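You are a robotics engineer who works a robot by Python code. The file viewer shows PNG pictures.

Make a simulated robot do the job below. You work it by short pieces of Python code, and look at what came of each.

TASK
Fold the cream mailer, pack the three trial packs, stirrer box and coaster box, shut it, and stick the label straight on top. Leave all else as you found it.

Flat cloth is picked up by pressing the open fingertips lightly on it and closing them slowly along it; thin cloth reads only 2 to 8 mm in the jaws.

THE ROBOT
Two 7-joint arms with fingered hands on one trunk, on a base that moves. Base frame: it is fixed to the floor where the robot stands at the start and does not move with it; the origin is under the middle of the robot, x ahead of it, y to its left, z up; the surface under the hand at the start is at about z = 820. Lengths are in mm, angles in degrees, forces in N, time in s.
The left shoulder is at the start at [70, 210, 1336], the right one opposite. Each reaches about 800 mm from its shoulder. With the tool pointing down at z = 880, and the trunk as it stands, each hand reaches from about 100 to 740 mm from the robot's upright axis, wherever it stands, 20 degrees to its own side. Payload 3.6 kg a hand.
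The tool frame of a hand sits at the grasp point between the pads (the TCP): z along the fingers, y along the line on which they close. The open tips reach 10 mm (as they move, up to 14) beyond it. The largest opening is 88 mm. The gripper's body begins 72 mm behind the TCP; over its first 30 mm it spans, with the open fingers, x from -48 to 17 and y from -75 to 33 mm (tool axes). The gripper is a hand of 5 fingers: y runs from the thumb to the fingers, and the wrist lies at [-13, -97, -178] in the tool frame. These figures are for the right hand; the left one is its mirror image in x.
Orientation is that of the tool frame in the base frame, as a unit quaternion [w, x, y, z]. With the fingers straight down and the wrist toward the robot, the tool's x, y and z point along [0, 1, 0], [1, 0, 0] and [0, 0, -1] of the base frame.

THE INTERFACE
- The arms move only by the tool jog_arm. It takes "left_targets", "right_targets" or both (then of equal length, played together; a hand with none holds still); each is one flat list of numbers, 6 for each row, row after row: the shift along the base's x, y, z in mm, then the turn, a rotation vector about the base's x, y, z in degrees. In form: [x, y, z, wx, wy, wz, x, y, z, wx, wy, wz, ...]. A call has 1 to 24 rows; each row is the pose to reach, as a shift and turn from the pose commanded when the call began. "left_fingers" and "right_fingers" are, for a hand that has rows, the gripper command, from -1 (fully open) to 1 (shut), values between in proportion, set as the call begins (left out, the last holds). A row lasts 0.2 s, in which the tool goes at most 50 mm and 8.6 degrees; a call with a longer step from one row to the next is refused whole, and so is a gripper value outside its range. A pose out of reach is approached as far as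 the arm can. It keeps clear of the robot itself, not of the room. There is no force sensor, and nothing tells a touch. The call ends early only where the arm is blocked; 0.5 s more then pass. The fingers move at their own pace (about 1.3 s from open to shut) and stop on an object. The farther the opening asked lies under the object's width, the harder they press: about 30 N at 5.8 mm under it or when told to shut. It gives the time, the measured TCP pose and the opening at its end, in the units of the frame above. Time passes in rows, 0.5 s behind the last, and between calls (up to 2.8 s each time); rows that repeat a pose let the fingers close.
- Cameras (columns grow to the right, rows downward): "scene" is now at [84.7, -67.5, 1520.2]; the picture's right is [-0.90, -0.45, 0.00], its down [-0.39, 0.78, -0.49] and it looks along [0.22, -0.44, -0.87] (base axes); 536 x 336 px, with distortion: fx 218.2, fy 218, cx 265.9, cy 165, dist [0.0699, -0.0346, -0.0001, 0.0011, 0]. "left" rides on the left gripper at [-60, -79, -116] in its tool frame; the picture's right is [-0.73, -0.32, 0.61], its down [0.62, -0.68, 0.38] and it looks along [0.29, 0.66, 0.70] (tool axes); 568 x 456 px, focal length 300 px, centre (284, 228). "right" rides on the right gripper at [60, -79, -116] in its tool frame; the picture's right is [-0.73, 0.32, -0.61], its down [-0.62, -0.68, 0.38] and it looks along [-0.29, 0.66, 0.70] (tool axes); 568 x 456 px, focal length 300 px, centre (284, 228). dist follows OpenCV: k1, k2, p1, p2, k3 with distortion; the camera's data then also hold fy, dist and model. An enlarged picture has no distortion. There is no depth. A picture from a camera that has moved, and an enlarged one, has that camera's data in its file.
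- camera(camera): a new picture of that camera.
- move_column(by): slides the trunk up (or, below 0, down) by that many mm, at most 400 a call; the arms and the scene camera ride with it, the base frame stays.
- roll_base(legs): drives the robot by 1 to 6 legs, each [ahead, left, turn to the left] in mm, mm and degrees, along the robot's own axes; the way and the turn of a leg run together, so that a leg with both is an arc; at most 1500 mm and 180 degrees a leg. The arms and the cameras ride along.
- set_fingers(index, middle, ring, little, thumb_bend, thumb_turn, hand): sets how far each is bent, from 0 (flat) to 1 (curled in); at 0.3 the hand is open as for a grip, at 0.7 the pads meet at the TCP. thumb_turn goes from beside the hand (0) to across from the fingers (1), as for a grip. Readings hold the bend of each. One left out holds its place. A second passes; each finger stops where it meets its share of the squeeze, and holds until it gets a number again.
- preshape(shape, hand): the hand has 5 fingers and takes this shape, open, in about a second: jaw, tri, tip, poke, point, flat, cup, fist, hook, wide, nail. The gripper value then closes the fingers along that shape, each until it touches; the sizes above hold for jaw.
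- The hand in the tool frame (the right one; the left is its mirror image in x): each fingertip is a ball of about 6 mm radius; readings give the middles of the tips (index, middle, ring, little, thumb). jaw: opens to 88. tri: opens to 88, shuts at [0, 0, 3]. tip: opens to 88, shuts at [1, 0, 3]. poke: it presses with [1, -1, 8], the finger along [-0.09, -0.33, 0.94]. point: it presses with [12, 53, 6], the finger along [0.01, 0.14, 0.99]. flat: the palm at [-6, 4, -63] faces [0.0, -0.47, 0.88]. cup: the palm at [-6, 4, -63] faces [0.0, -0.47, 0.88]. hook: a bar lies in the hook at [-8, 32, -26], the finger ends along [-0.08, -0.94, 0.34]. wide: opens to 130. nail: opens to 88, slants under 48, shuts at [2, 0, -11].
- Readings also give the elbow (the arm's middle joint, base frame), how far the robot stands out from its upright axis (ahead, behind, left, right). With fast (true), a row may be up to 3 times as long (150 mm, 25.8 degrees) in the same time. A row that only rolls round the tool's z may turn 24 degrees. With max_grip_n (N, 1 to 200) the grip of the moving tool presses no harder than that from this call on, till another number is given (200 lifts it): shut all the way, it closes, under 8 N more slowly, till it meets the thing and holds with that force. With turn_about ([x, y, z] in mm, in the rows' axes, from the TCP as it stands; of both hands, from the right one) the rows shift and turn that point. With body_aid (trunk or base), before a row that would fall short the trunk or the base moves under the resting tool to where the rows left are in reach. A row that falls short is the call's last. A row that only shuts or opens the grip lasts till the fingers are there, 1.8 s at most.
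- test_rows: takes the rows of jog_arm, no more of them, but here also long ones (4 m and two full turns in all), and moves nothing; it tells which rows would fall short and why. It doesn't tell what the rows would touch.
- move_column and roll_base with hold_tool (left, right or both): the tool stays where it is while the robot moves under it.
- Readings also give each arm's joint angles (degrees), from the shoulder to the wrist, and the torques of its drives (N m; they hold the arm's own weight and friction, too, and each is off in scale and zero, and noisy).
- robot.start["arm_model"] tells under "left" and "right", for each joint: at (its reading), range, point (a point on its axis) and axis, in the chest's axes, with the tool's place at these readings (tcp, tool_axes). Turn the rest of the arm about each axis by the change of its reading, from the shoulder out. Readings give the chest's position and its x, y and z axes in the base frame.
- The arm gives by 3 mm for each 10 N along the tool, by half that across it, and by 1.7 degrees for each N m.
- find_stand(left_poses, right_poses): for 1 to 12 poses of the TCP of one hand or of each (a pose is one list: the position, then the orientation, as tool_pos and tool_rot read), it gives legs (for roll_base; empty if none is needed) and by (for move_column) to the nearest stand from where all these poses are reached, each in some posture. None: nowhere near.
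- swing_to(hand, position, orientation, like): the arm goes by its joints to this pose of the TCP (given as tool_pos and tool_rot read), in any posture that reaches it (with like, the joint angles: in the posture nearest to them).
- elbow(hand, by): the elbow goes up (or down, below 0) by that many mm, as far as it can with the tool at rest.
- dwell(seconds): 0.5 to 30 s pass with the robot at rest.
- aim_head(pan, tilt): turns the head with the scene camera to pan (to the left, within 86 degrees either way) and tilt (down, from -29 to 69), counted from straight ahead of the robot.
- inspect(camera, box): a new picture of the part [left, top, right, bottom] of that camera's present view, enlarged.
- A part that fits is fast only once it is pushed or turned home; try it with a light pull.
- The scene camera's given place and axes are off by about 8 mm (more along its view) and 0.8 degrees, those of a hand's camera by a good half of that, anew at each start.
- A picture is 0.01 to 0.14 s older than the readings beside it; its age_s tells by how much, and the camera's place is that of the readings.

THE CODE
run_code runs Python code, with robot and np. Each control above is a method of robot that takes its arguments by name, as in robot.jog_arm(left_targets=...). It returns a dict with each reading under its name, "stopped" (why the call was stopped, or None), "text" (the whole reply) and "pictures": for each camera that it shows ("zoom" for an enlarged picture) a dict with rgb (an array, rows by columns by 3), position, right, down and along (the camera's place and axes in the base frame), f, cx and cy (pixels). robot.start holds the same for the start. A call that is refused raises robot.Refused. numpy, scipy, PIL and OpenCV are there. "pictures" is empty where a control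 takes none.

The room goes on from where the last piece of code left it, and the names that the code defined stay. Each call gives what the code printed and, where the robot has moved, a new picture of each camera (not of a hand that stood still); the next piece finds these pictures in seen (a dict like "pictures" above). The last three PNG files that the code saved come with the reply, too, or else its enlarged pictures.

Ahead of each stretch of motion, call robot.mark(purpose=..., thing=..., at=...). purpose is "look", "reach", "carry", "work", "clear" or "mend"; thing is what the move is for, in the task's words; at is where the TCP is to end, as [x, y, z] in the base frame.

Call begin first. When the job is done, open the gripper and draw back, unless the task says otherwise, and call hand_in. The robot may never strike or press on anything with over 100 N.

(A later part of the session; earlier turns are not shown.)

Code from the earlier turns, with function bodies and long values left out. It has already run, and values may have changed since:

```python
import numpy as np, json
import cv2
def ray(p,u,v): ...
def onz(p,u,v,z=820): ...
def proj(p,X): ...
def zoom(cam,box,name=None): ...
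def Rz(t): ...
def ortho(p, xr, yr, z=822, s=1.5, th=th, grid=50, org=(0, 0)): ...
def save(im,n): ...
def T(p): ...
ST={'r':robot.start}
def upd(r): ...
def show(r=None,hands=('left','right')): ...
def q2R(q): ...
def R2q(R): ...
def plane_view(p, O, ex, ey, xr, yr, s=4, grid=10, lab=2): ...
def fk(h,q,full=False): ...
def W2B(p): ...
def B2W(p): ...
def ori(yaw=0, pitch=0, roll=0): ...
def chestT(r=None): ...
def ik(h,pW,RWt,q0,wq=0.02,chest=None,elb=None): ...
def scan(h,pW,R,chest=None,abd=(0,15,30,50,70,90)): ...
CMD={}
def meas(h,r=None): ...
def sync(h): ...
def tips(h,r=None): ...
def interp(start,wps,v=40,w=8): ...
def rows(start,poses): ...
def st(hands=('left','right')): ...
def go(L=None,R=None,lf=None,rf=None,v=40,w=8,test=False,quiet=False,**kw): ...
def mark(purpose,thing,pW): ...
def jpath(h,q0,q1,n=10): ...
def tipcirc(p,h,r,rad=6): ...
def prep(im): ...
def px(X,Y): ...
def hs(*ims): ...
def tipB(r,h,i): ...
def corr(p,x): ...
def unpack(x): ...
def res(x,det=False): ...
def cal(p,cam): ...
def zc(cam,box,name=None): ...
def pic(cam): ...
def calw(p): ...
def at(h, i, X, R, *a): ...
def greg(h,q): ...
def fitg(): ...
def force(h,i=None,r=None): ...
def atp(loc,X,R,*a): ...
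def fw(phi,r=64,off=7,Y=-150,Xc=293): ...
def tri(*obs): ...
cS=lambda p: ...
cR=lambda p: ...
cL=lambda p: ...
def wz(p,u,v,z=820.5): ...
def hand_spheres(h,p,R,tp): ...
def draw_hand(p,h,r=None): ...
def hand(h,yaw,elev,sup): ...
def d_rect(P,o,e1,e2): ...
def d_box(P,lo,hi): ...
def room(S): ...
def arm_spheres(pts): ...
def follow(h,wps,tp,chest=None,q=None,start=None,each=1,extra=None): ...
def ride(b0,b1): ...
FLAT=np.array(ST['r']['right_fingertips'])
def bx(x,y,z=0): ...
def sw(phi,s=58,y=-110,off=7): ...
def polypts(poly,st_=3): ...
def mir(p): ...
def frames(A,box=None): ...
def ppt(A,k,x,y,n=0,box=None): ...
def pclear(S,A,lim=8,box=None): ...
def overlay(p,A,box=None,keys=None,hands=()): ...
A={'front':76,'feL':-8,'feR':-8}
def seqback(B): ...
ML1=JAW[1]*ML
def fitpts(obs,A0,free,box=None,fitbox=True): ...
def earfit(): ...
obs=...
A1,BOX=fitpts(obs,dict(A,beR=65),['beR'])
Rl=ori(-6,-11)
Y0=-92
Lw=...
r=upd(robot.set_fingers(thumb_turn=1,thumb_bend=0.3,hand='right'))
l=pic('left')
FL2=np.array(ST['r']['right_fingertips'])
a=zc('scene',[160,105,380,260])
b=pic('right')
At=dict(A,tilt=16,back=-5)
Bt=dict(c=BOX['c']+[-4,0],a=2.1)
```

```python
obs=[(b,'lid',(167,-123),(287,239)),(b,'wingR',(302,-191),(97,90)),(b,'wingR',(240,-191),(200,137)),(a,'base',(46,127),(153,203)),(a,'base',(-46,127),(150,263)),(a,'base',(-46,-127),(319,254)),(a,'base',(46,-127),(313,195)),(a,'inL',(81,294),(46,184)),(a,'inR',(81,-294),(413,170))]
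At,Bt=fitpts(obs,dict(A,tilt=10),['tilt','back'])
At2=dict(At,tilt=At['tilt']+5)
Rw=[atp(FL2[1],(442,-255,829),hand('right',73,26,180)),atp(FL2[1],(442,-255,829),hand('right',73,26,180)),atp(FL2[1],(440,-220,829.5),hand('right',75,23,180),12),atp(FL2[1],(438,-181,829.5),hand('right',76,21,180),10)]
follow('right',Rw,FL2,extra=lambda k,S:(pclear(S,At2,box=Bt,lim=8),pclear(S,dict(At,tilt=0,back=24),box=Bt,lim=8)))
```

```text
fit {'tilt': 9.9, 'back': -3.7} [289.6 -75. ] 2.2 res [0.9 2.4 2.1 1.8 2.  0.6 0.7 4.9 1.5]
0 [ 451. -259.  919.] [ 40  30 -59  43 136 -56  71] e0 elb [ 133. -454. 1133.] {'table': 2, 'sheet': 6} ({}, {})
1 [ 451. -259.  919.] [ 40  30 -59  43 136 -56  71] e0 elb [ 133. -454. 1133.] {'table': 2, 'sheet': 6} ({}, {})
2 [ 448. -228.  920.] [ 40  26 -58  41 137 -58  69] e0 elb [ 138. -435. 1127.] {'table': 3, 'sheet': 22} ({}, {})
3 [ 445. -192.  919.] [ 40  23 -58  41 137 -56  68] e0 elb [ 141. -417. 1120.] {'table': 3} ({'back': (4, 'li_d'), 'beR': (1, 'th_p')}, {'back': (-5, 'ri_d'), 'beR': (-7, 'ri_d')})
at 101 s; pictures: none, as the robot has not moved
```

```python
r=upd(robot.set_fingers(index=0.3,middle=0.28,ring=0.28,little=0.2,hand='right'));CU=np.array(r['right_fingertips']);print(CU,r['right_bend']);st()
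for e in(26,30):
    Rw=[atp(CU[1],(436,-245,838),hand('right',75,e+2,180),12),atp(CU[1],(434,-210,837),hand('right',77,e,180),12),atp(CU[1],(432,-178,837),hand('right',78,e,180),10)]
    follow('right',Rw,CU,extra=lambda k,S:(pclear(S,At,box=Bt,lim=8),pclear(S,dict(At,tilt=0,back=22),box=Bt,lim=8)))
b=pic('right');save(overlay(b,At,Bt),'a.png')
```

```text
[[  4.6  51.1   0.8]
 [ -9.8  53.4   3.7]
 [-22.7  52.7  -1.4]
 [-41.9  53.6 -19.8]
 [ -0.2 -49.8   1.2]] [0.28, 0.27, 0.28, 0.21, 0.35, 0.98]
t 103.3 stopped None
left W [165.8 -95.4 837.3] off [-0.9  0.9  2.1] [ 0.  -0.7  0.2] w 81.3 jaw q [-11  12 -47 111 -18 -75  44] elb [ -91.  141. 1032.]
right W [ 451.7 -260.7  919.2] off [ 0.1 -1.   0.1] [0. 0. 0.] w 86.6 fingers q [ 40  31 -60  44 135 -55  73] elb [ 134. -458. 1137.]
0 [ 442. -259.  890.] [ 41  25 -60  32 135 -61  65] e0 elb [ 144. -428. 1129.] {'table': 4, 'sheet': -2} ({'outR': (6, 'li_p'), 'spR': (6, 'li_p'), 'inR': (3, 'li_p')}, {})
1 [ 440. -226.  889.] [ 42  21 -60  28 136 -62  63] e0 elb [ 151. -406. 1125.] {'table': 2, 'sheet': 23} ({'beR': (6, 'th_t'), 'outR': (-1, 'li_p'), 'spR': (3, 'li_p'), 'inR': (6, 'li_p')}, {'back': (5, 'mi_t'), 'beR': (4, 'ri_t')})
2 [ 439. -194.  889.] [ 41  19 -61  32 135 -58  65] e0 elb [ 151. -398. 1122.] {'table': 2, 'sheet': 43} ({'back': (7, 'mi_d'), 'beR': (-11, 'th_p'), 'outR': (-1, 'li_p')}, {'back': (-7, 'ri_d'), 'lid': (7, 'ix_t'), 'beR': (-5, 'li_d')})
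0 [ 443. -256.  891.] [ 41  28 -63  40 132 -56  72] e0 elb [ 140. -444. 1133.] {'table': 7, 'sheet': 6} ({'outR': (4, 'li_p'), 'spR': (5, 'li_p'), 'inR': (5, 'li_p')}, {})
1 [ 441. -222.  890.] [ 42  24 -63  37 132 -56  70] e0 elb [ 146. -424. 1128.] {'table': 5, 'sheet': 33} ({'beR': (5, 'th_d'), 'outR': (0, 'li_p'), 'spR': (7, 'li_p')}, {'back': (5, 'mi_t'), 'beR': (4, 'ri_t')})
2 [ 439. -190.  890.] [ 42  22 -64  40 131 -53  72] e0 elb [ 148. -414. 1125.] {'table': 5} ({'back': (6, 'mi_d'), 'beR': (-10, 'th_p'), 'outR': (1, 'li_p')}, {'back': (-7, 'ri_d'), 'lid': (7, 'ix_t'), 'beR': (-5, 'li_d')})
at 104 s; pictures: scene, right, a.png
```

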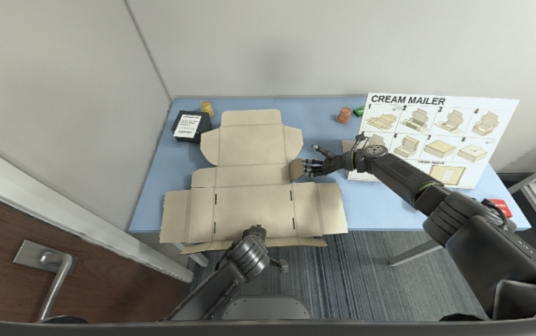

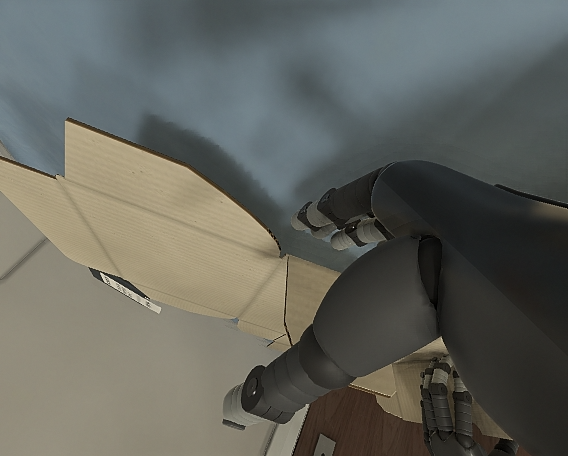

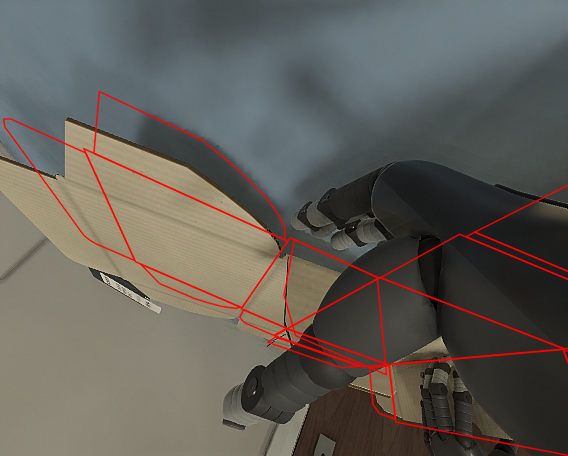

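```python
r=upd(robot.set_fingers(thumb_turn=0.15,hand='right'));print(r['right_fingertips'],r['right_bend'])
CU=np.array(r['right_fingertips']);CU[4]=[42,43,-39]
At=dict(At,tilt=13)
Rw=[atp(CU[1],(437,-225,845),hand('right',76,29,180),12),atp(CU[1],(436,-172,843),hand('right',78,28,180),12)]
follow('right',Rw,CU,extra=lambda k,S:pclear(S,At,box=Bt,lim=8))
mark('reach','back wall of the mailer',Rw[-1][0])
go(R=Rw);print(tips('right').round(1),tips('left').round(1),ST['r']['right_fingertips'])
a=zc('scene',[160,105,380,260]);b=pic('right')
save(hs(overlay(a,At,Bt),overlay(b,At,Bt)),'a.png')
```

```text
[[5.6, 48.0, 3.2], [-8.9, 53.2, 3.1], [-22.7, 52.7, -1.4], [-41.9, 53.6, -19.8], [66.3, -44.8, -22.9]] [0.31, 0.28, 0.28, 0.21, 0.35, 0.45]
0 [ 443. -237.  897.] [ 41  26 -62  39 133 -57  70] e0 elb [ 142. -434. 1130.] {'table': 13, 'sheet': 18} {'outR': (2, 'li_p'), 'spR': (6, 'li_p'), 'inR': (7, 'li_p')}
1 [ 442. -185.  895.] [ 42  21 -63  38 132 -55  70] e0 elb [ 150. -407. 1125.] {'table': 11} {'wingR': (7, 'th_d'), 'outR': (4, 'li_p')}
t 108.1 stopped None
left W [165.3 -95.5 837.2] off [-1.4  0.8  2. ] [-0.1 -0.7  0.3] w 81.9 jaw q [-11  12 -47 111 -18 -75  44] elb [ -91.  141. 1032.]
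right W [ 444.3 -185.7  893.5] off [ 2.  -0.5 -1.5] [-0.2 -0.1 -0.1] w 110.8 fingers q [ 41  21 -61  38 131 -55  71] elb [ 151. -409. 1122.]
[[ 452.1 -176.4  846.6]
 [ 438.1 -172.6  841.4]
 [ 423.7 -174.2  841.2]
 [ 401.1 -187.8  837.3]
 [ 517.3 -257.7  917.6]] [[ 211.6 -104.5  825.6]
 [ 215.1  -92.2  826.2]
 [ 216.7  -78.   828.4]
 [ 218.4  -65.1  844.5]
 [ 115.3  -90.6  844.6]] [[5.6, 48.0, 3.2], [-8.9, 53.2, 3.1], [-22.7, 52.7, -1.4], [-41.9, 53.6, -19.8], [86.5, -32.3, -50.7]]
at 108 s; pictures: scene, right, a.png
```

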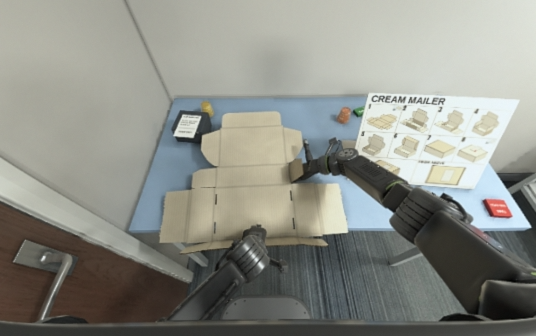

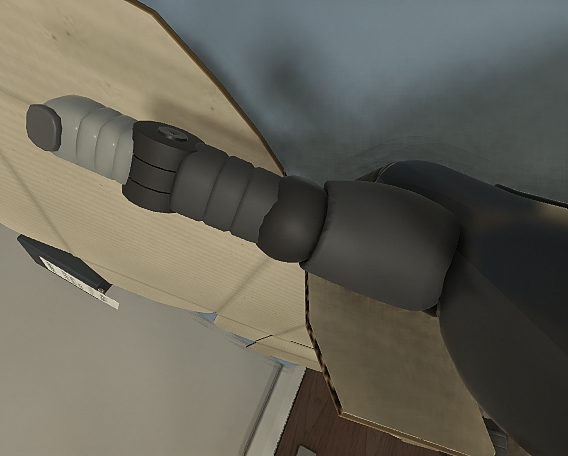

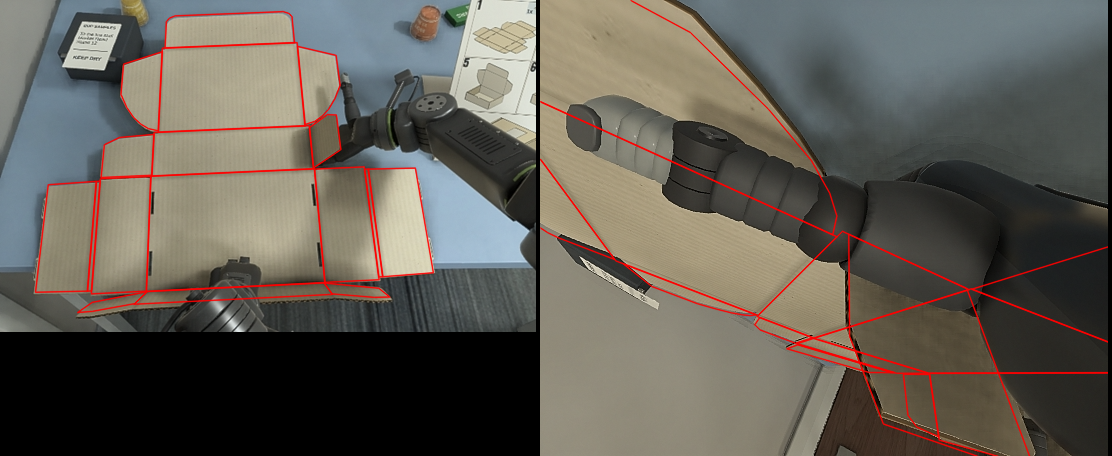

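```python
BOX=dict(Bt);CU=np.array(ST['r']['right_fingertips'])
Hl=bx(12,-12);p0=CMD['left'][0]
mark('reach','cream mailer',(Hl[0],Hl[1],832))
go(L=[(p0+[2,0,12],None,4),(p0+[6,0,42],ori(-6,-6),16),(p0+[28,5,76],ori(-5,3),20),((280,-90,914),ori(-3,6),35)],quiet=True)
go(L=[((Hl[0],Hl[1],900),ori(0,3),6),((Hl[0],Hl[1],850),ori(0,3),17),((Hl[0],Hl[1],823),None,6)],lf=0.9)
print(tips('left').round(1),force('left',0),tips('right').round(1))
a=zc('scene',[160,105,380,260]);l=pic('left');A1=dict(A,back=24)
save(hs(overlay(a,A1),overlay(l,A1)),'a.png')
```

```text
t 114.4 stopped None
left W [299.1 -89.  839.2] off [-2.9 -2.5 16.2] [-0.1  2.8 -0.1] w 52.7 jaw q [  4   8 -43  95 -18 -66  49] elb [ -13.  125. 1030.]
right W [ 443.8 -185.3  892.4] off [ 1.5 -0.2 -2.6] [-0.4 -0.9  0.1] w 113.4 fingers q [ 42  20 -61  36 131 -55  69] elb [ 152. -403. 1120.]
[[309.1 -93.7 837.7]
 [309.8 -80.2 838. ]
 [308.9 -65.9 839. ]
 [309.6 -53.3 849.9]
 [235.5 -85.  843.9]] (array([ 11.9,  -4.5, -39.8]), array([ 1.1, -3.8,  9.3,  0.8,  5. , -1.1,  0. ])) [[ 450.2 -177.   840.9]
 [ 438.3 -172.5  840.2]
 [ 423.9 -174.1  839.7]
 [ 399.6 -191.8  828.7]
 [ 516.5 -257.1  917.8]]
at 114 s; pictures: scene, right, left, a.png
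```

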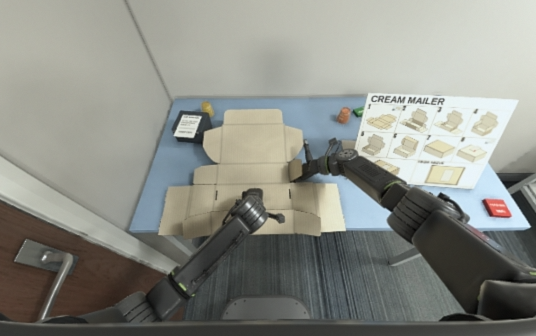

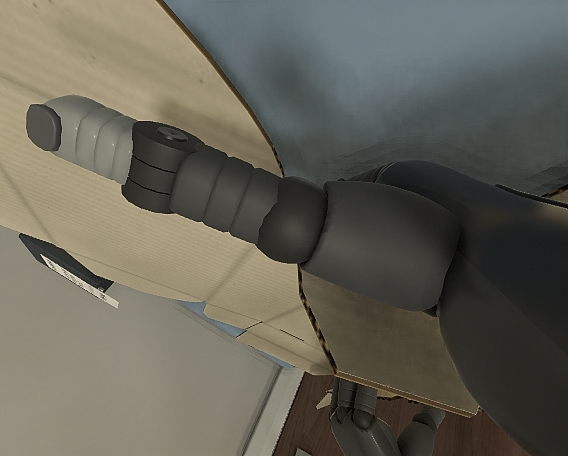

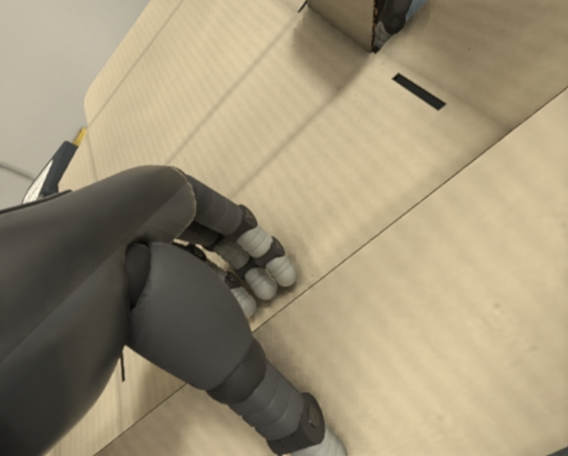

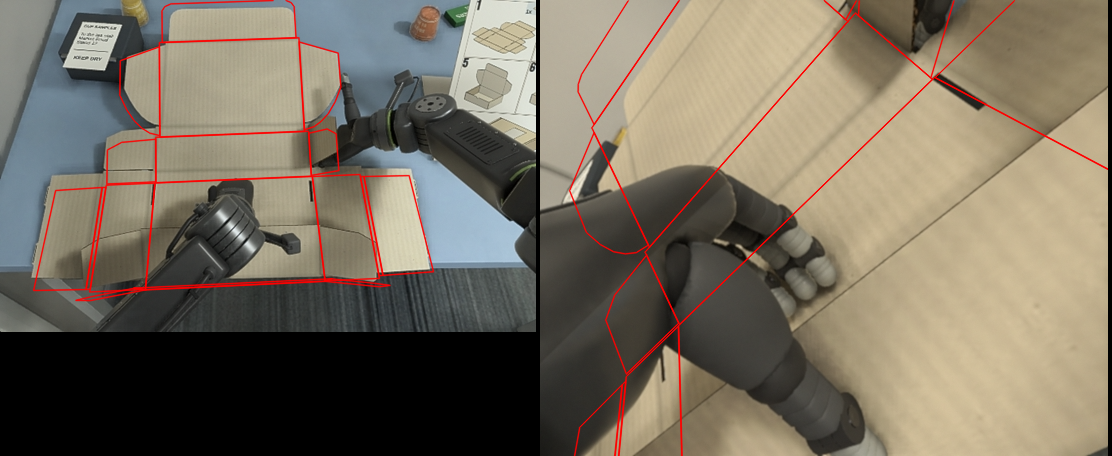

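```python
mark('mend','front wall of the mailer',(220,-88,935))
go(L=[((298,-88,838),ori(0,2),6),((283,-88,852),ori(0,0),8),((258,-88,864),ori(0,0),12),((232,-88,876),ori(-2,0),14),((216,-88,895),ori(-3,2),16),((222,-88,935),ori(-3,8),22)],lf=-1)
print(tips('left').round(1),tips('right').round(1),ST['r']['right_bend'])
a=zc('scene',[160,105,380,260]);l=pic('left');A1=dict(A,tilt=7,back=-3,front=84)
save(hs(overlay(a,A1),overlay(l,A1)),'a.png')
```

```text
t 118.3 stopped None
left W [219.6 -87.4 934.1] off [-2.4  0.6 -0.9] [0.5 0.6 0. ] w 83.3 jaw q [-10  12 -47 125 -30 -76  44] elb [ -90.  142. 1032.]
right W [ 444.1 -185.8  893. ] off [ 1.8 -0.7 -2. ] [-0.2  0.   0.1] w 115.3 fingers q [ 42  21 -62  38 130 -55  71] elb [ 150. -407. 1125.]
[[267.3 -95.1 938.1]
 [269.4 -80.2 937.8]
 [270.  -68.  940.7]
 [265.6 -54.1 956.1]
 [169.6 -84.5 926.8]] [[ 448.1 -178.2  839.9]
 [ 437.8 -172.8  840.9]
 [ 423.3 -174.4  840.7]
 [ 398.5 -197.3  826.2]
 [ 517.4 -257.6  917. ]] [0.28, 0.28, 0.28, 0.0, 0.34, 0.16]
at 118 s; pictures: scene, right, left, a.png
```

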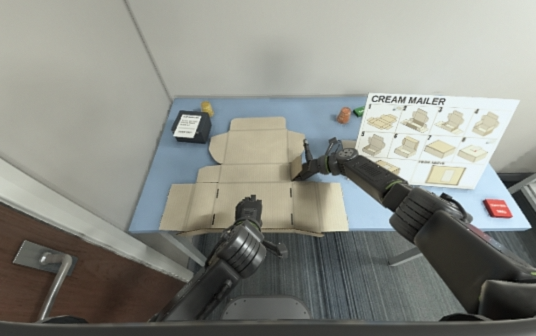

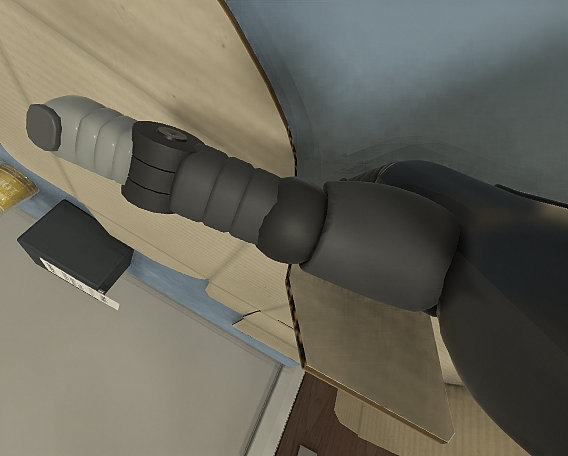

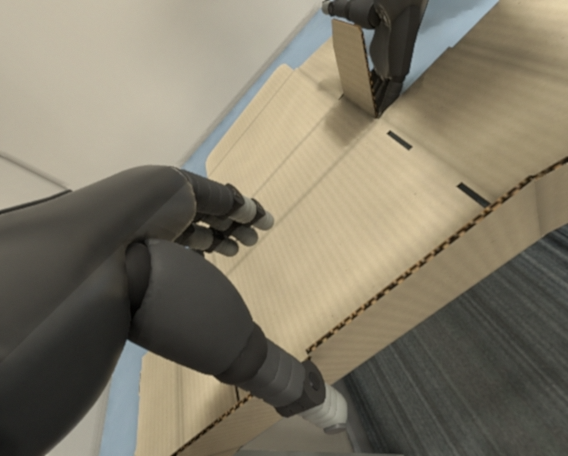

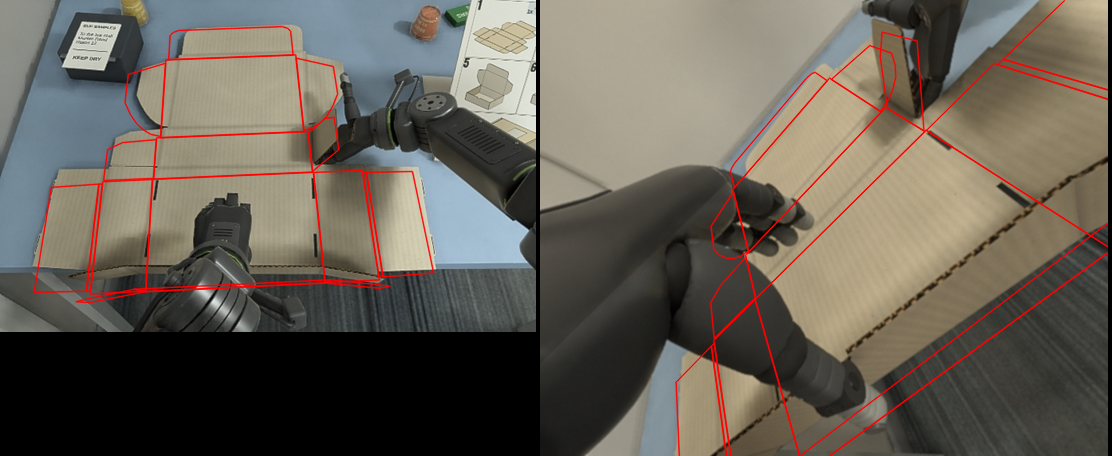

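```python
a=zc('scene',[175,150,355,250]);b=pic('right')
save(hs(cv2.resize(a['rgb'],None,fx=2,fy=2,interpolation=cv2.INTER_CUBIC)),'a.png')
c_=zc('left',[300,0,500,160]);save(c_['rgb'],'b.png')
```

```text
at 118 s; pictures: a.png, b.png
```

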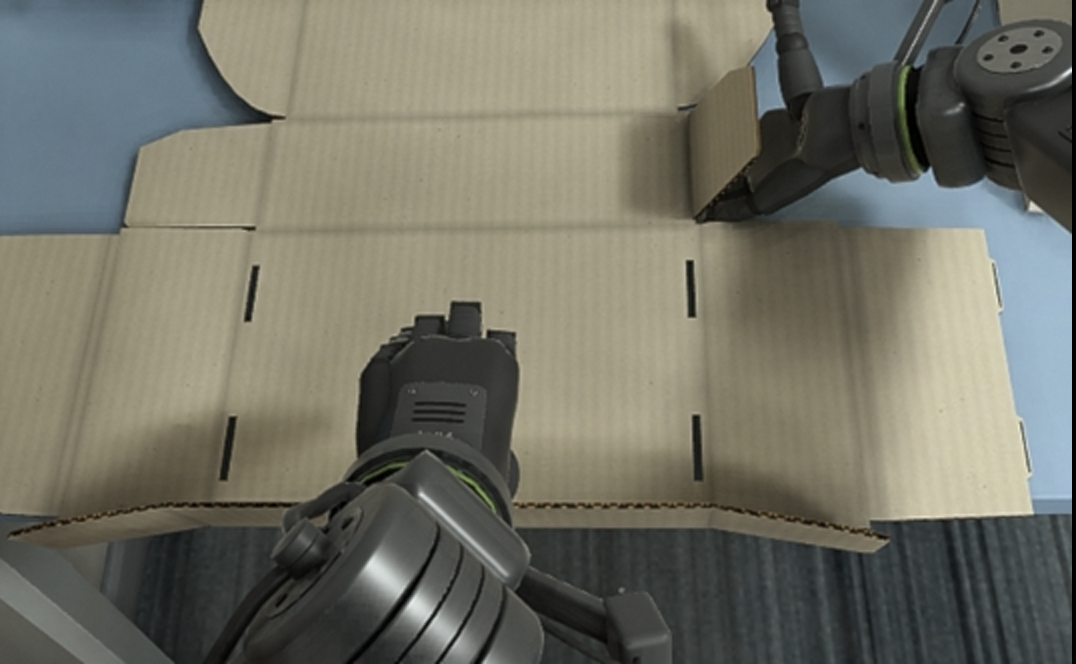

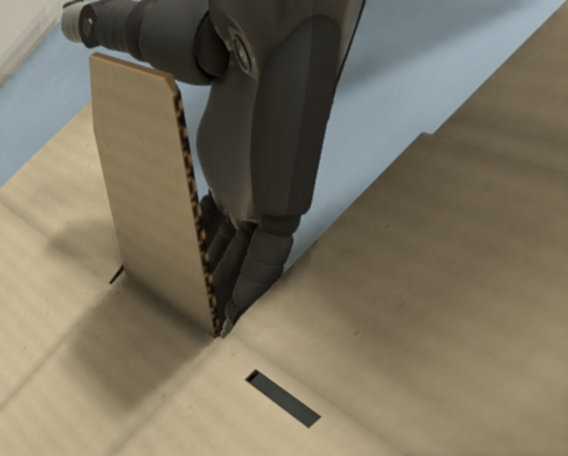

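```python
h_=lambda u,v:(u/2,v/2)
obs=[(a,'base',(46,127),h_(252,293)),(a,'base',(-46,127),h_(229,448)),(a,'base',(46,-127),h_(691,289)),(a,'base',(-46,-127),h_(697,447)),
(a,'front',(-164.5,130),h_(182,505)),(a,'front',(-164.5,-130),h_(715,505)),(a,'feL',(-146,211),h_(8,538)),(a,'feR',(-146,-211),h_(888,540)),
(c_,'base',(46,-127),(284,398)),(c_,'beR',(146,-211),(92,57)),(a,'beR',(146,-211),h_(753,67)),(a,'lid',(167,123),h_(285,117)),(a,'lid',(167,-123),h_(678,108)),(c_,'lid',(167,-123),(110,282))]
A1,BOX=fitpts(obs,dict(A,tilt=6,front=88),['tilt','back','front','feL','feR','beR'])
print(ppt(A1,'base',87.5,-130),ppt(A1,'back',150,-100))
```

```text
fit {'tilt': 10.4, 'back': -11.0, 'front': 92.1, 'feL': -10.2, 'feR': -8.2, 'beR': 68.5} [305.9 -73.1] -0.9 res [3.6 1.1 0.7 3.8 1.  4.3 7.4 1.3 1.5 1.7 1.6 6.2 1.9 2.2]
[ 388.54114007 -204.4794171   849.99670232] [ 451.50023809 -175.46023682  849.45897291]
at 118 s; pictures: none, as the robot has not moved
```

```python
A.update(front=90,feL=-10,feR=-8,beR=67);sync('left')
Hl=bx(14,-12)
mark('reach','cream mailer',(Hl[0],Hl[1],832))
go(L=[((Hl[0]-5,Hl[1],932),ori(0,4),18),((Hl[0],Hl[1],850),ori(0,3),16)],lf=0.9,quiet=True)
print(ST['r']['left_width'],tips('left').round(1))
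if ST['r']['left_width']<12:
    go(L=[((Hl[0],Hl[1],841),None,4),((Hl[0],Hl[1],822),None,4)],R=[(CMD['right'][0],None)]+[(CMD['right'][0]+[14,0,8],None,4)])
print(tips('left').round(1),force('left',0),tips('right').round(1),ST['r']['right_bend'])
a=zc('scene',[160,105,380,260]);l=pic('left');A1=dict(A,back=28)
save(hs(overlay(a,A1),overlay(l,A1)),'a.png')
```

```text
5.0 [[324.4 -90.6 849.5]
 [324.7 -76.7 849.6]
 [325.1 -63.1 851.9]
 [325.3 -50.3 862.6]
 [307.4 -86.7 848.6]]
t 123.7 stopped None
left W [323.4 -86.3 833.4] off [ 3.7 -0.9 11.4] [-0.4 -0.5  0.2] w 7.8 jaw q [  6   8 -43  91 -20 -61  51] elb [  -0.  124. 1034.]
right W [ 456.9 -188.3  900.6] off [ 0.6 -3.2 -2.4] [-0. -1. -0.] w 115.5 fingers q [ 44  19 -61  33 131 -57  69] elb [ 157. -398. 1128.]
[[329.  -91.2 833.2]
 [330.  -77.9 832.6]
 [332.1 -63.4 833.4]
 [332.3 -50.6 844. ]
 [321.7 -86.6 833. ]] (array([ -4.3,  -2.3, -19.2]), array([-2.5, -1.1,  4.2,  0.8,  1.5,  0.6, -1.4])) [[ 461.9 -180.9  848.1]
 [ 451.5 -175.2  848.5]
 [ 438.2 -176.2  847.9]
 [ 410.3 -204.3  826.7]
 [ 529.5 -260.5  926.2]] [0.28, 0.28, 0.28, 0.0, 0.35, 0.17]
at 124 s; pictures: scene, right, left, a.png
```

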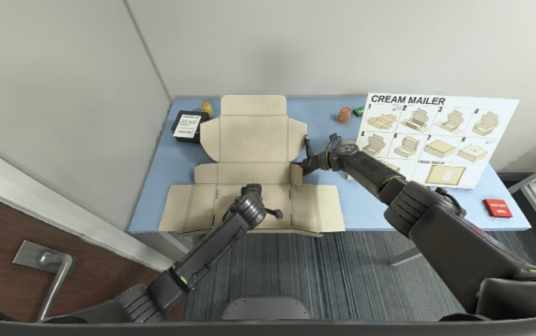

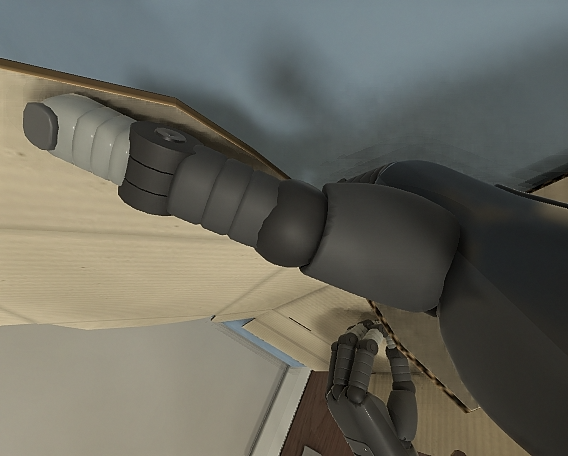

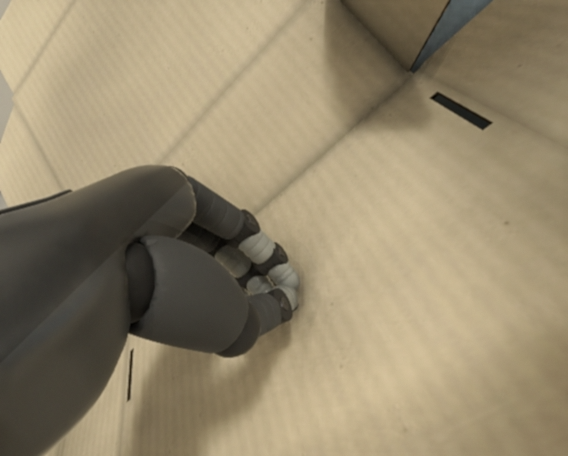

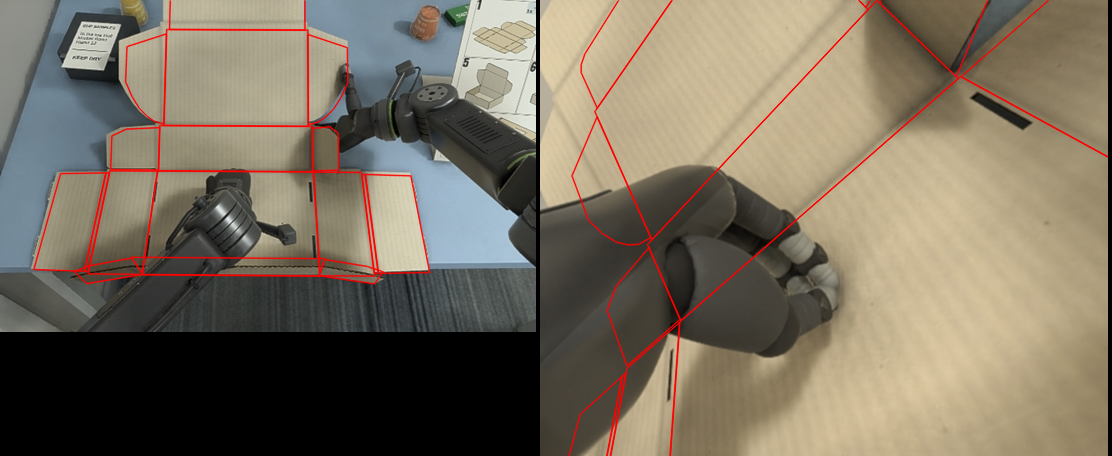

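```python
obs=[(l,'base',(46,-127),(461,111)),(l,'base',(87.5,-130),(413,73)),(l,'base',(46,127),(130,375)),(a,'base',(46,-127),(311,191)),(a,'inL',(81,294),(55,172)),(a,'inR',(81,-294),(413,172)),(a,'wingL',(302,191),(119,46)),(a,'wingR',(302,-191),(346,46))]
A1,BOX=fitpts(obs,dict(A,back=34),['tilt','back'])
mark('work','back wall of the mailer',ppt(dict(A,back=91),'back',148,-105,-7))
r=upd(robot.set_fingers(little=0.2,hand='right'));CU=np.array(r['right_fingertips']);print(CU);CU[3]=[-42,54,-20]
seq=[]
for ph,yw,el,su in((46,78,27,148),(58,79,26,122),(70,80,26,103),(82,80,26,90),(92,80,26,85)):
    Ak=dict(A,back=ph);seq.append((ppt(Ak,'back',147,-104,-7),yw,el,su,Ak))
Rw=[atp(CU[1],s[0],hand('right',*s[1:4]),8) for s in seq]
follow('right',Rw,CU,extra=lambda k,S:pclear(S,seq[k][4],lim=5))
print(pclear(hand_spheres('left',*meas('left'),ST['r']['left_fingertips']),dict(A,back=92),lim=15))
```

```text
fit {'tilt': 2.7, 'back': 26.3} [303.  -71.6] -0.3 res [1.5 1.2 0.8 3.1 3.7 4.6 4.5 3.6]
[[  2.4  53.2  -0.4]
 [ -8.9  53.2   3.1]
 [-21.9  50.9  -0.3]
 [-43.1  64.9 -29.9]
 [ 86.8 -21.1 -51.3]]
0 [ 420. -186.  910.] [ 39  24 -57  45 127 -55  43] e0 elb [ 138. -424. 1121.] {'table': 14} {'back': (-6, 'ri_t'), 'beR': (-5, 'li_t')}
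1 [ 395. -189.  910.] [ 36  26 -54  49 124 -56  18] e0 elb [ 127. -433. 1116.] {'table': 17} {'back': (-2, 'ri_t'), 'lid': (4, 'ix_t'), 'beR': (0, 'ri_d'), 'wingR': (-1, 'ix_p')}
2 [ 376. -193.  906.] [ 34  27 -52  53 122 -56   1] e0 elb [ 117. -442. 1113.] {'table': 24} {'back': (-1, 'ri_t'), 'lid': (3, 'ix_t'), 'beR': (4, 'ri_d'), 'wingR': (-6, 'palm')}
3 [ 361. -196.  903.] [ 32  29 -51  58 120 -55 -10] e0 elb [ 105. -452. 1110.] {'table': 31} {'back': (0, 'mi_t'), 'lid': (3, 'ix_t'), 'wingR': (-6, 'palm')}
4 [ 349. -197.  901.] [ 30  31 -51  62 119 -54 -14] e0 elb [  96. -460. 1108.] {'table': 34} {'back': (0, 'ri_t'), 'lid': (4, 'ix_t'), 'wingR': (-5, 'palm')}
{'base': (3, 'mi_t')}
at 125 s; pictures: scene, right
```

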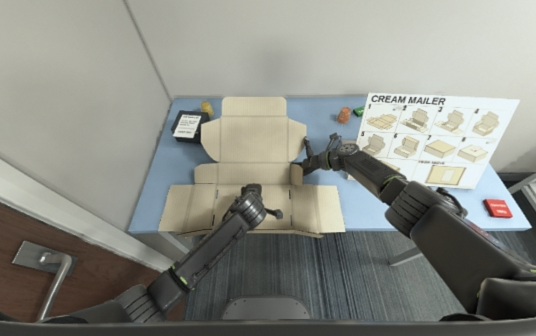

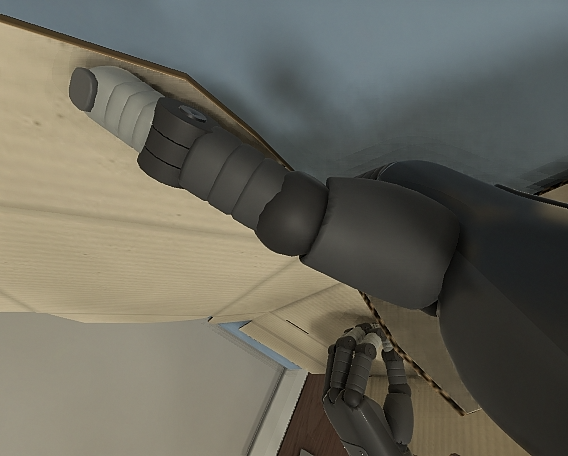

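```python
go(R=Rw,w=7)
print(tips('right').round(1),ST['r']['right_bend'],force('right',1),force('left',0))
a=zc('scene',[160,105,380,260]);l=pic('left');A1=dict(A,back=88)
save(hs(overlay(a,A1),overlay(l,A1)),'a.png')
```

```text
t 129.3 stopped None
left W [322.6 -87.5 831.9] off [ 2.9 -2.2  9.9] [-0.5 -0.5  0.1] w 4.3 jaw q [  6   8 -44  91 -20 -61  52] elb [  -2.  122. 1036.]
right W [ 352.2 -198.7  903.4] off [ 2.8 -1.4  2.2] [ 0.5 -0.5 -0.1] w 114.9 fingers q [ 31  31 -52  62 121 -53 -15] elb [  99. -461. 1110.]
[[ 399.5 -175.9  894.1]
 [ 397.9 -177.4  884. ]
 [ 395.6 -187.4  872.6]
 [ 416.  -210.6  863.1]
 [ 346.9 -214.8 1007.3]] [0.3, 0.28, 0.31, 0.12, 0.34, 0.16] (array([-3.5, -0.5,  2.8]), array([-3.8, -0. , -0.3, -1.7,  2.5,  0.5, -0.5])) (array([ -3.6,   1.2, -15.9]), array([-2.7, -1.5,  4.8,  0.8,  1.7,  0.6, -1.8]))
at 129 s; pictures: scene, right, a.png
```

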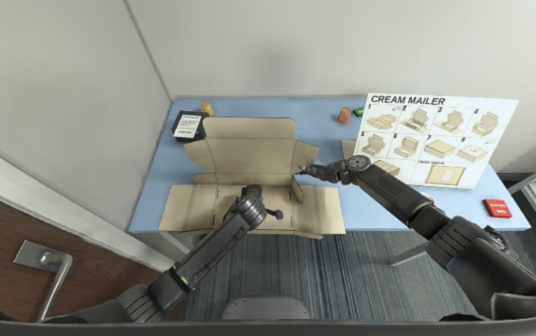

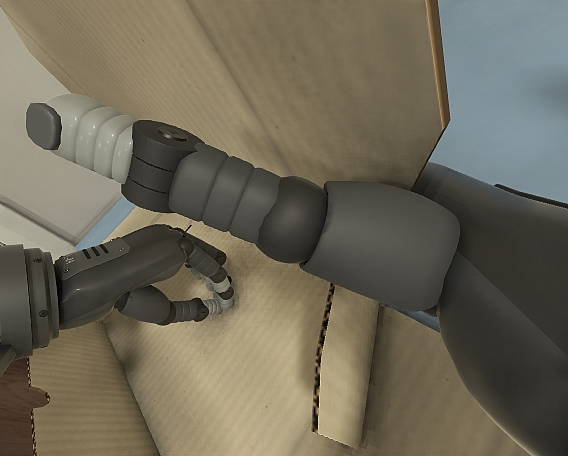

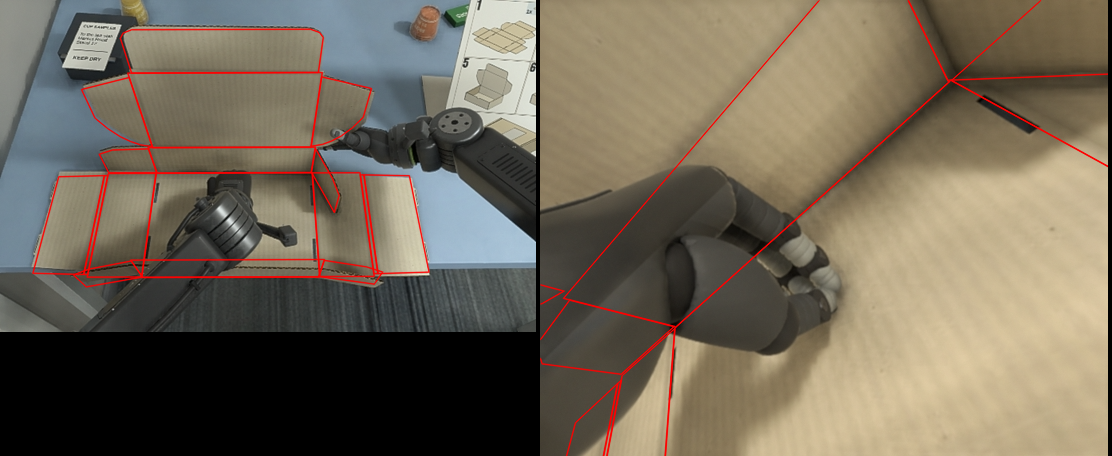

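```python
CU=np.array(ST['r']['right_fingertips'])
seq=[]
for ph,y,yw,el,su in((78,-106,80,26,92),(64,-108,80,26,108),(52,-114,80,27,122),(42,-128,79,28,130),(38,-165,76,32,132)):
    Ak=dict(A,back=max(ph,46));seq.append((ppt(dict(A,back=ph),'back',147,y,-7),yw,el,su,Ak))
seq.append((bx(100,-195,62),72,38,134,dict(A,back=46)))
Rw=[atp(CU[1],s[0],hand('right',*s[1:4]),14) for s in seq]
follow('right',Rw,CU,extra=lambda k,S:pclear(S,seq[k][4],lim=5))
mark('clear','back wall of the mailer',Rw[-1][0])
go(R=Rw,w=8)
print(tips('right').round(1),ST['r']['right_bend'])
a=zc('scene',[160,85,380,250]);l=pic('left');A1=dict(A,back=46)
save(hs(overlay(a,A1),overlay(l,A1)),'a.png')
```

```text
0 [ 365. -197.  903.] [ 34  29 -53  55 122 -55 -10] e0 elb [ 110. -449. 1113.] {'table': 29} {'back': (-2, 'ri_t'), 'lid': (4, 'ix_t'), 'beR': (4, 'ri_d'), 'wingR': (-7, 'palm')}
1 [ 383. -196.  906.] [ 36  26 -54  48 124 -57   3] e0 elb [ 124. -436. 1118.] {'table': 19} {'back': (-2, 'ri_t'), 'lid': (4, 'ix_t'), 'beR': (1, 'ri_d'), 'wingR': (-3, 'ix_p')}
2 [ 400. -199.  906.] [ 39  24 -56  42 126 -59  15] e0 elb [ 137. -425. 1123.] {'table': 10} {'back': (-3, 'ri_t'), 'lid': (3, 'ix_d'), 'beR': (-2, 'ri_d'), 'wingR': (2, 'ix_p')}
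3 [ 411. -210.  901.] [ 41  23 -56  37 127 -60  21] e0 elb [ 143. -419. 1126.] {'table': 3, 'sheet': 44} {'back': (1, 'ri_t'), 'beR': (1, 'ri_t')}
4 [ 415. -243.  900.] [ 40  28 -58  43 125 -57  28] e0 elb [ 133. -446. 1131.] {'table': 3} {}
5 [ 378. -266.  933.] [ 37  46 -63  74 118 -43  50] e0 elb [  88. -526. 1160.] {'table': 38} {}
t 133.5 stopped None
left W [322.5 -87.5 831.9] off [ 2.7 -2.1  9.9] [-0.5 -0.5  0.1] w 4.3 jaw q [  6   8 -44  91 -20 -61  52] elb [-1.00e+00  1.23e+02  1.03e+03]
right W [ 378.6 -267.5  933.6] off [ 0.2 -1.8  0.8] [ 0.4 -0.1 -0.2] w 114.8 fingers q [ 37  47 -64  75 119 -42  51] elb [  91. -529. 1158.]
[[ 410.6 -270.3  891.1]
 [ 402.1 -268.8  884.2]
 [ 384.5 -271.2  885.7]
 [ 382.6 -301.7  865.4]
 [ 435.9 -298.9 1016.2]] [0.3, 0.28, 0.36, 0.12, 0.34, 0.16]
at 133 s; pictures: scene, right, a.png
```

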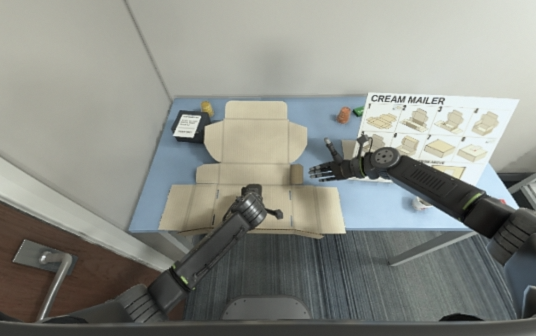

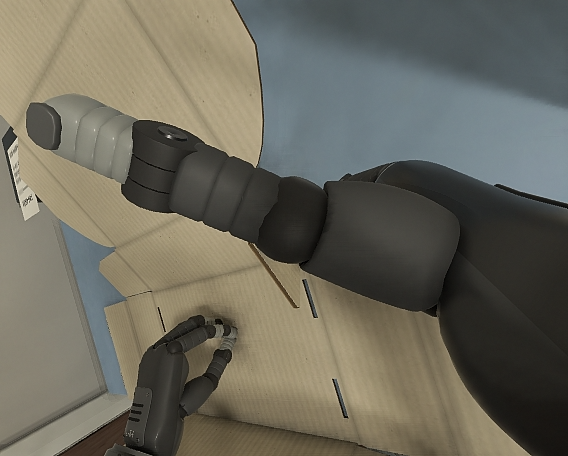

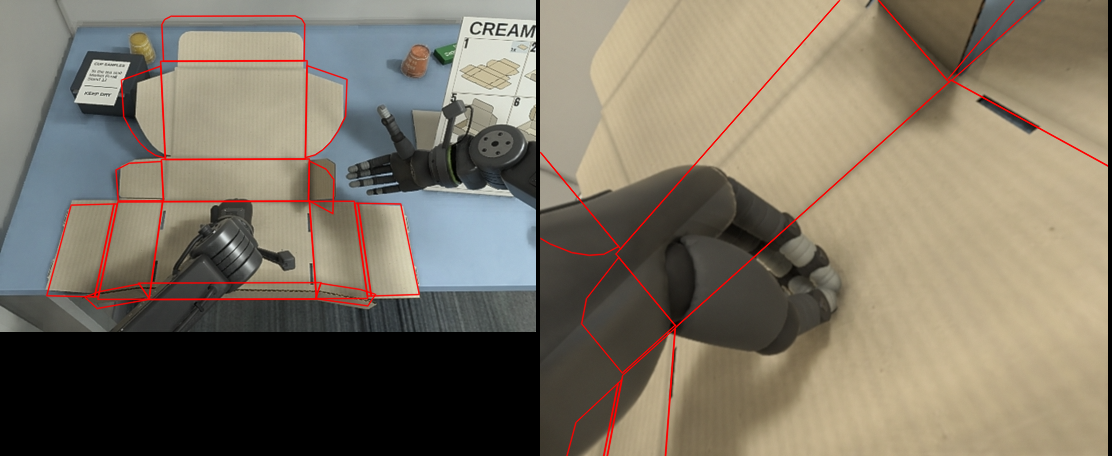

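```python
b=cal(seen['right'],'right');a=zc('scene',[175,95,355,250]);save(cv2.resize(a['rgb'],None,fx=2,fy=2,interpolation=cv2.INTER_CUBIC),'a.png')
c_=zc('right',[80,200,400,456]);save(cv2.resize(c_['rgb'],None,fx=2,fy=2,interpolation=cv2.INTER_CUBIC),'b.png')
```

```text
at 133 s; pictures: a.png, b.png
```

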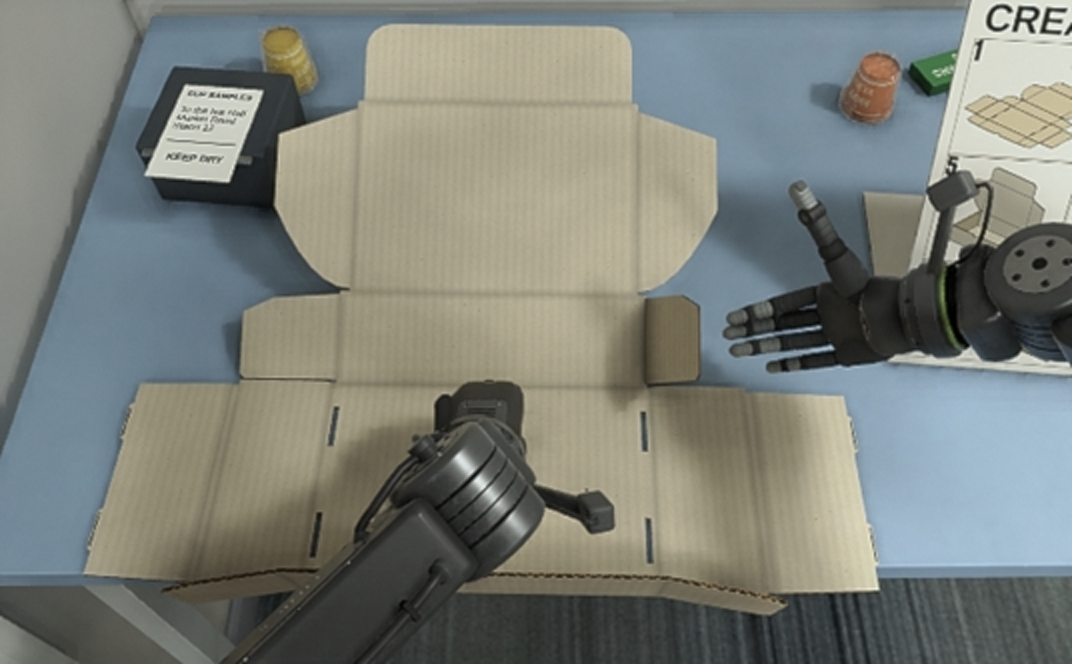

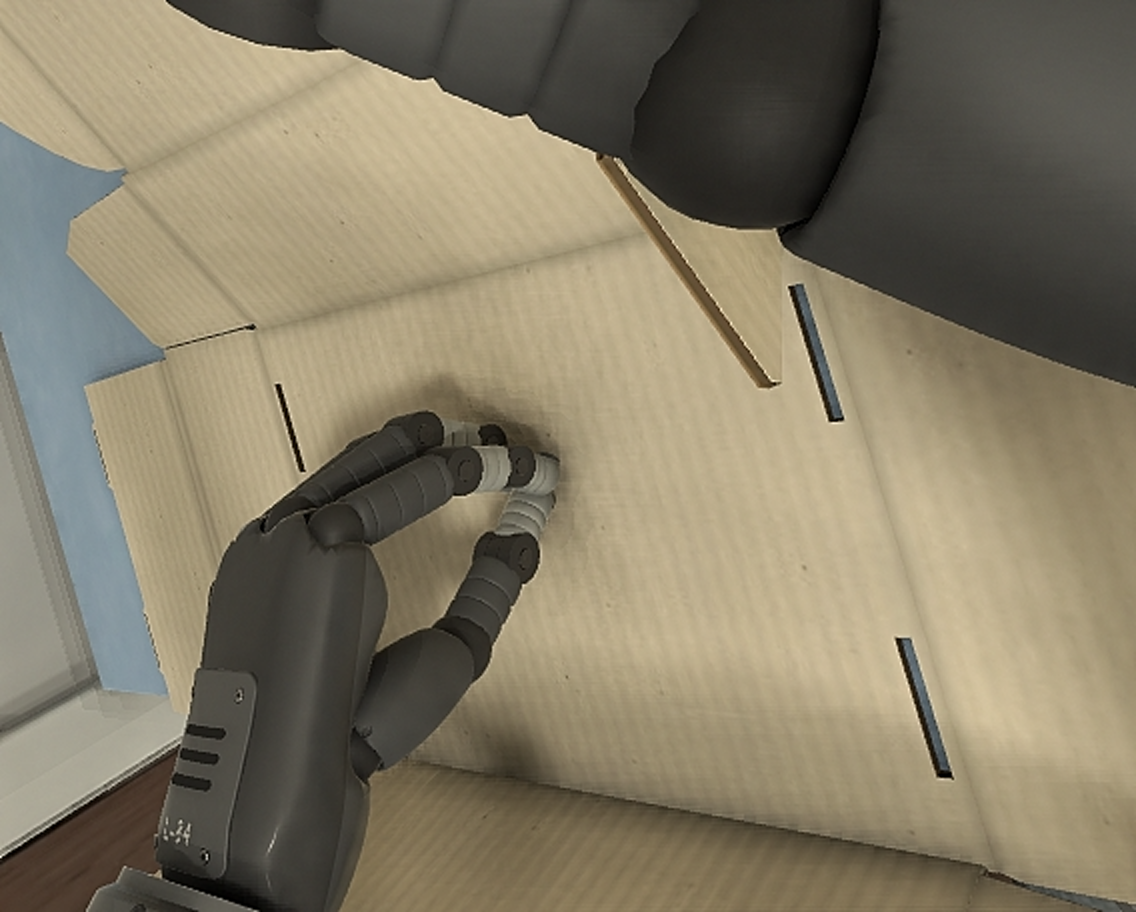

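```python
obs=[(a,'base',(46,127),h_(333,426)),(a,'base',(-46,127),h_(316,534)),(a,'base',(46,-127),h_(644,431)),(a,'base',(-46,-127),h_(649,540)),
(c_,'base',(46,127),h_(290,427)),(c_,'base',(46,-127),h_(816,353)),(c_,'base',(-46,-127),h_(924,707)),
(a,'lid',(167,123),h_(352,290)),(a,'lid',(167,-123),h_(637,291)),(c_,'lid',(167,123),h_(125,172)),(a,'lid',(333,123),h_(358,101)),(a,'lid',(333,-123),h_(637,102)),
(a,'beR',(146,-211),h_(698,311)),(a,'beR',(89,-211),h_(698,379)),(c_,'beR',(89,-211),h_(770,386)),(c_,'beR',(146,-211),h_(602,158)),
(a,'front',(-164.5,130),h_(275,571)),(a,'front',(-164.5,-130),h_(668,578)),(a,'feL',(-146,211),h_(163,591)),(a,'feR',(-146,-211),h_(787,604))]
A1,BOX=fitpts(obs,dict(A,back=25),['back','lid','front','feL','feR','beR'])
```

```text
fit {'back': 26.7, 'lid': 0.5, 'front': 80.0, 'feL': -8.4, 'feR': -9.1, 'beR': 65.9} [304.9 -72.2] -1.5 res [1.  0.6 1.  0.8 2.6 1.  0.8 2.6 0.8 3.1 1.2 1.4 3.6 1.1 2.4 1.8 1.3 0.4
 0.9 2.2]
at 133 s; pictures: none, as the robot has not moved
```

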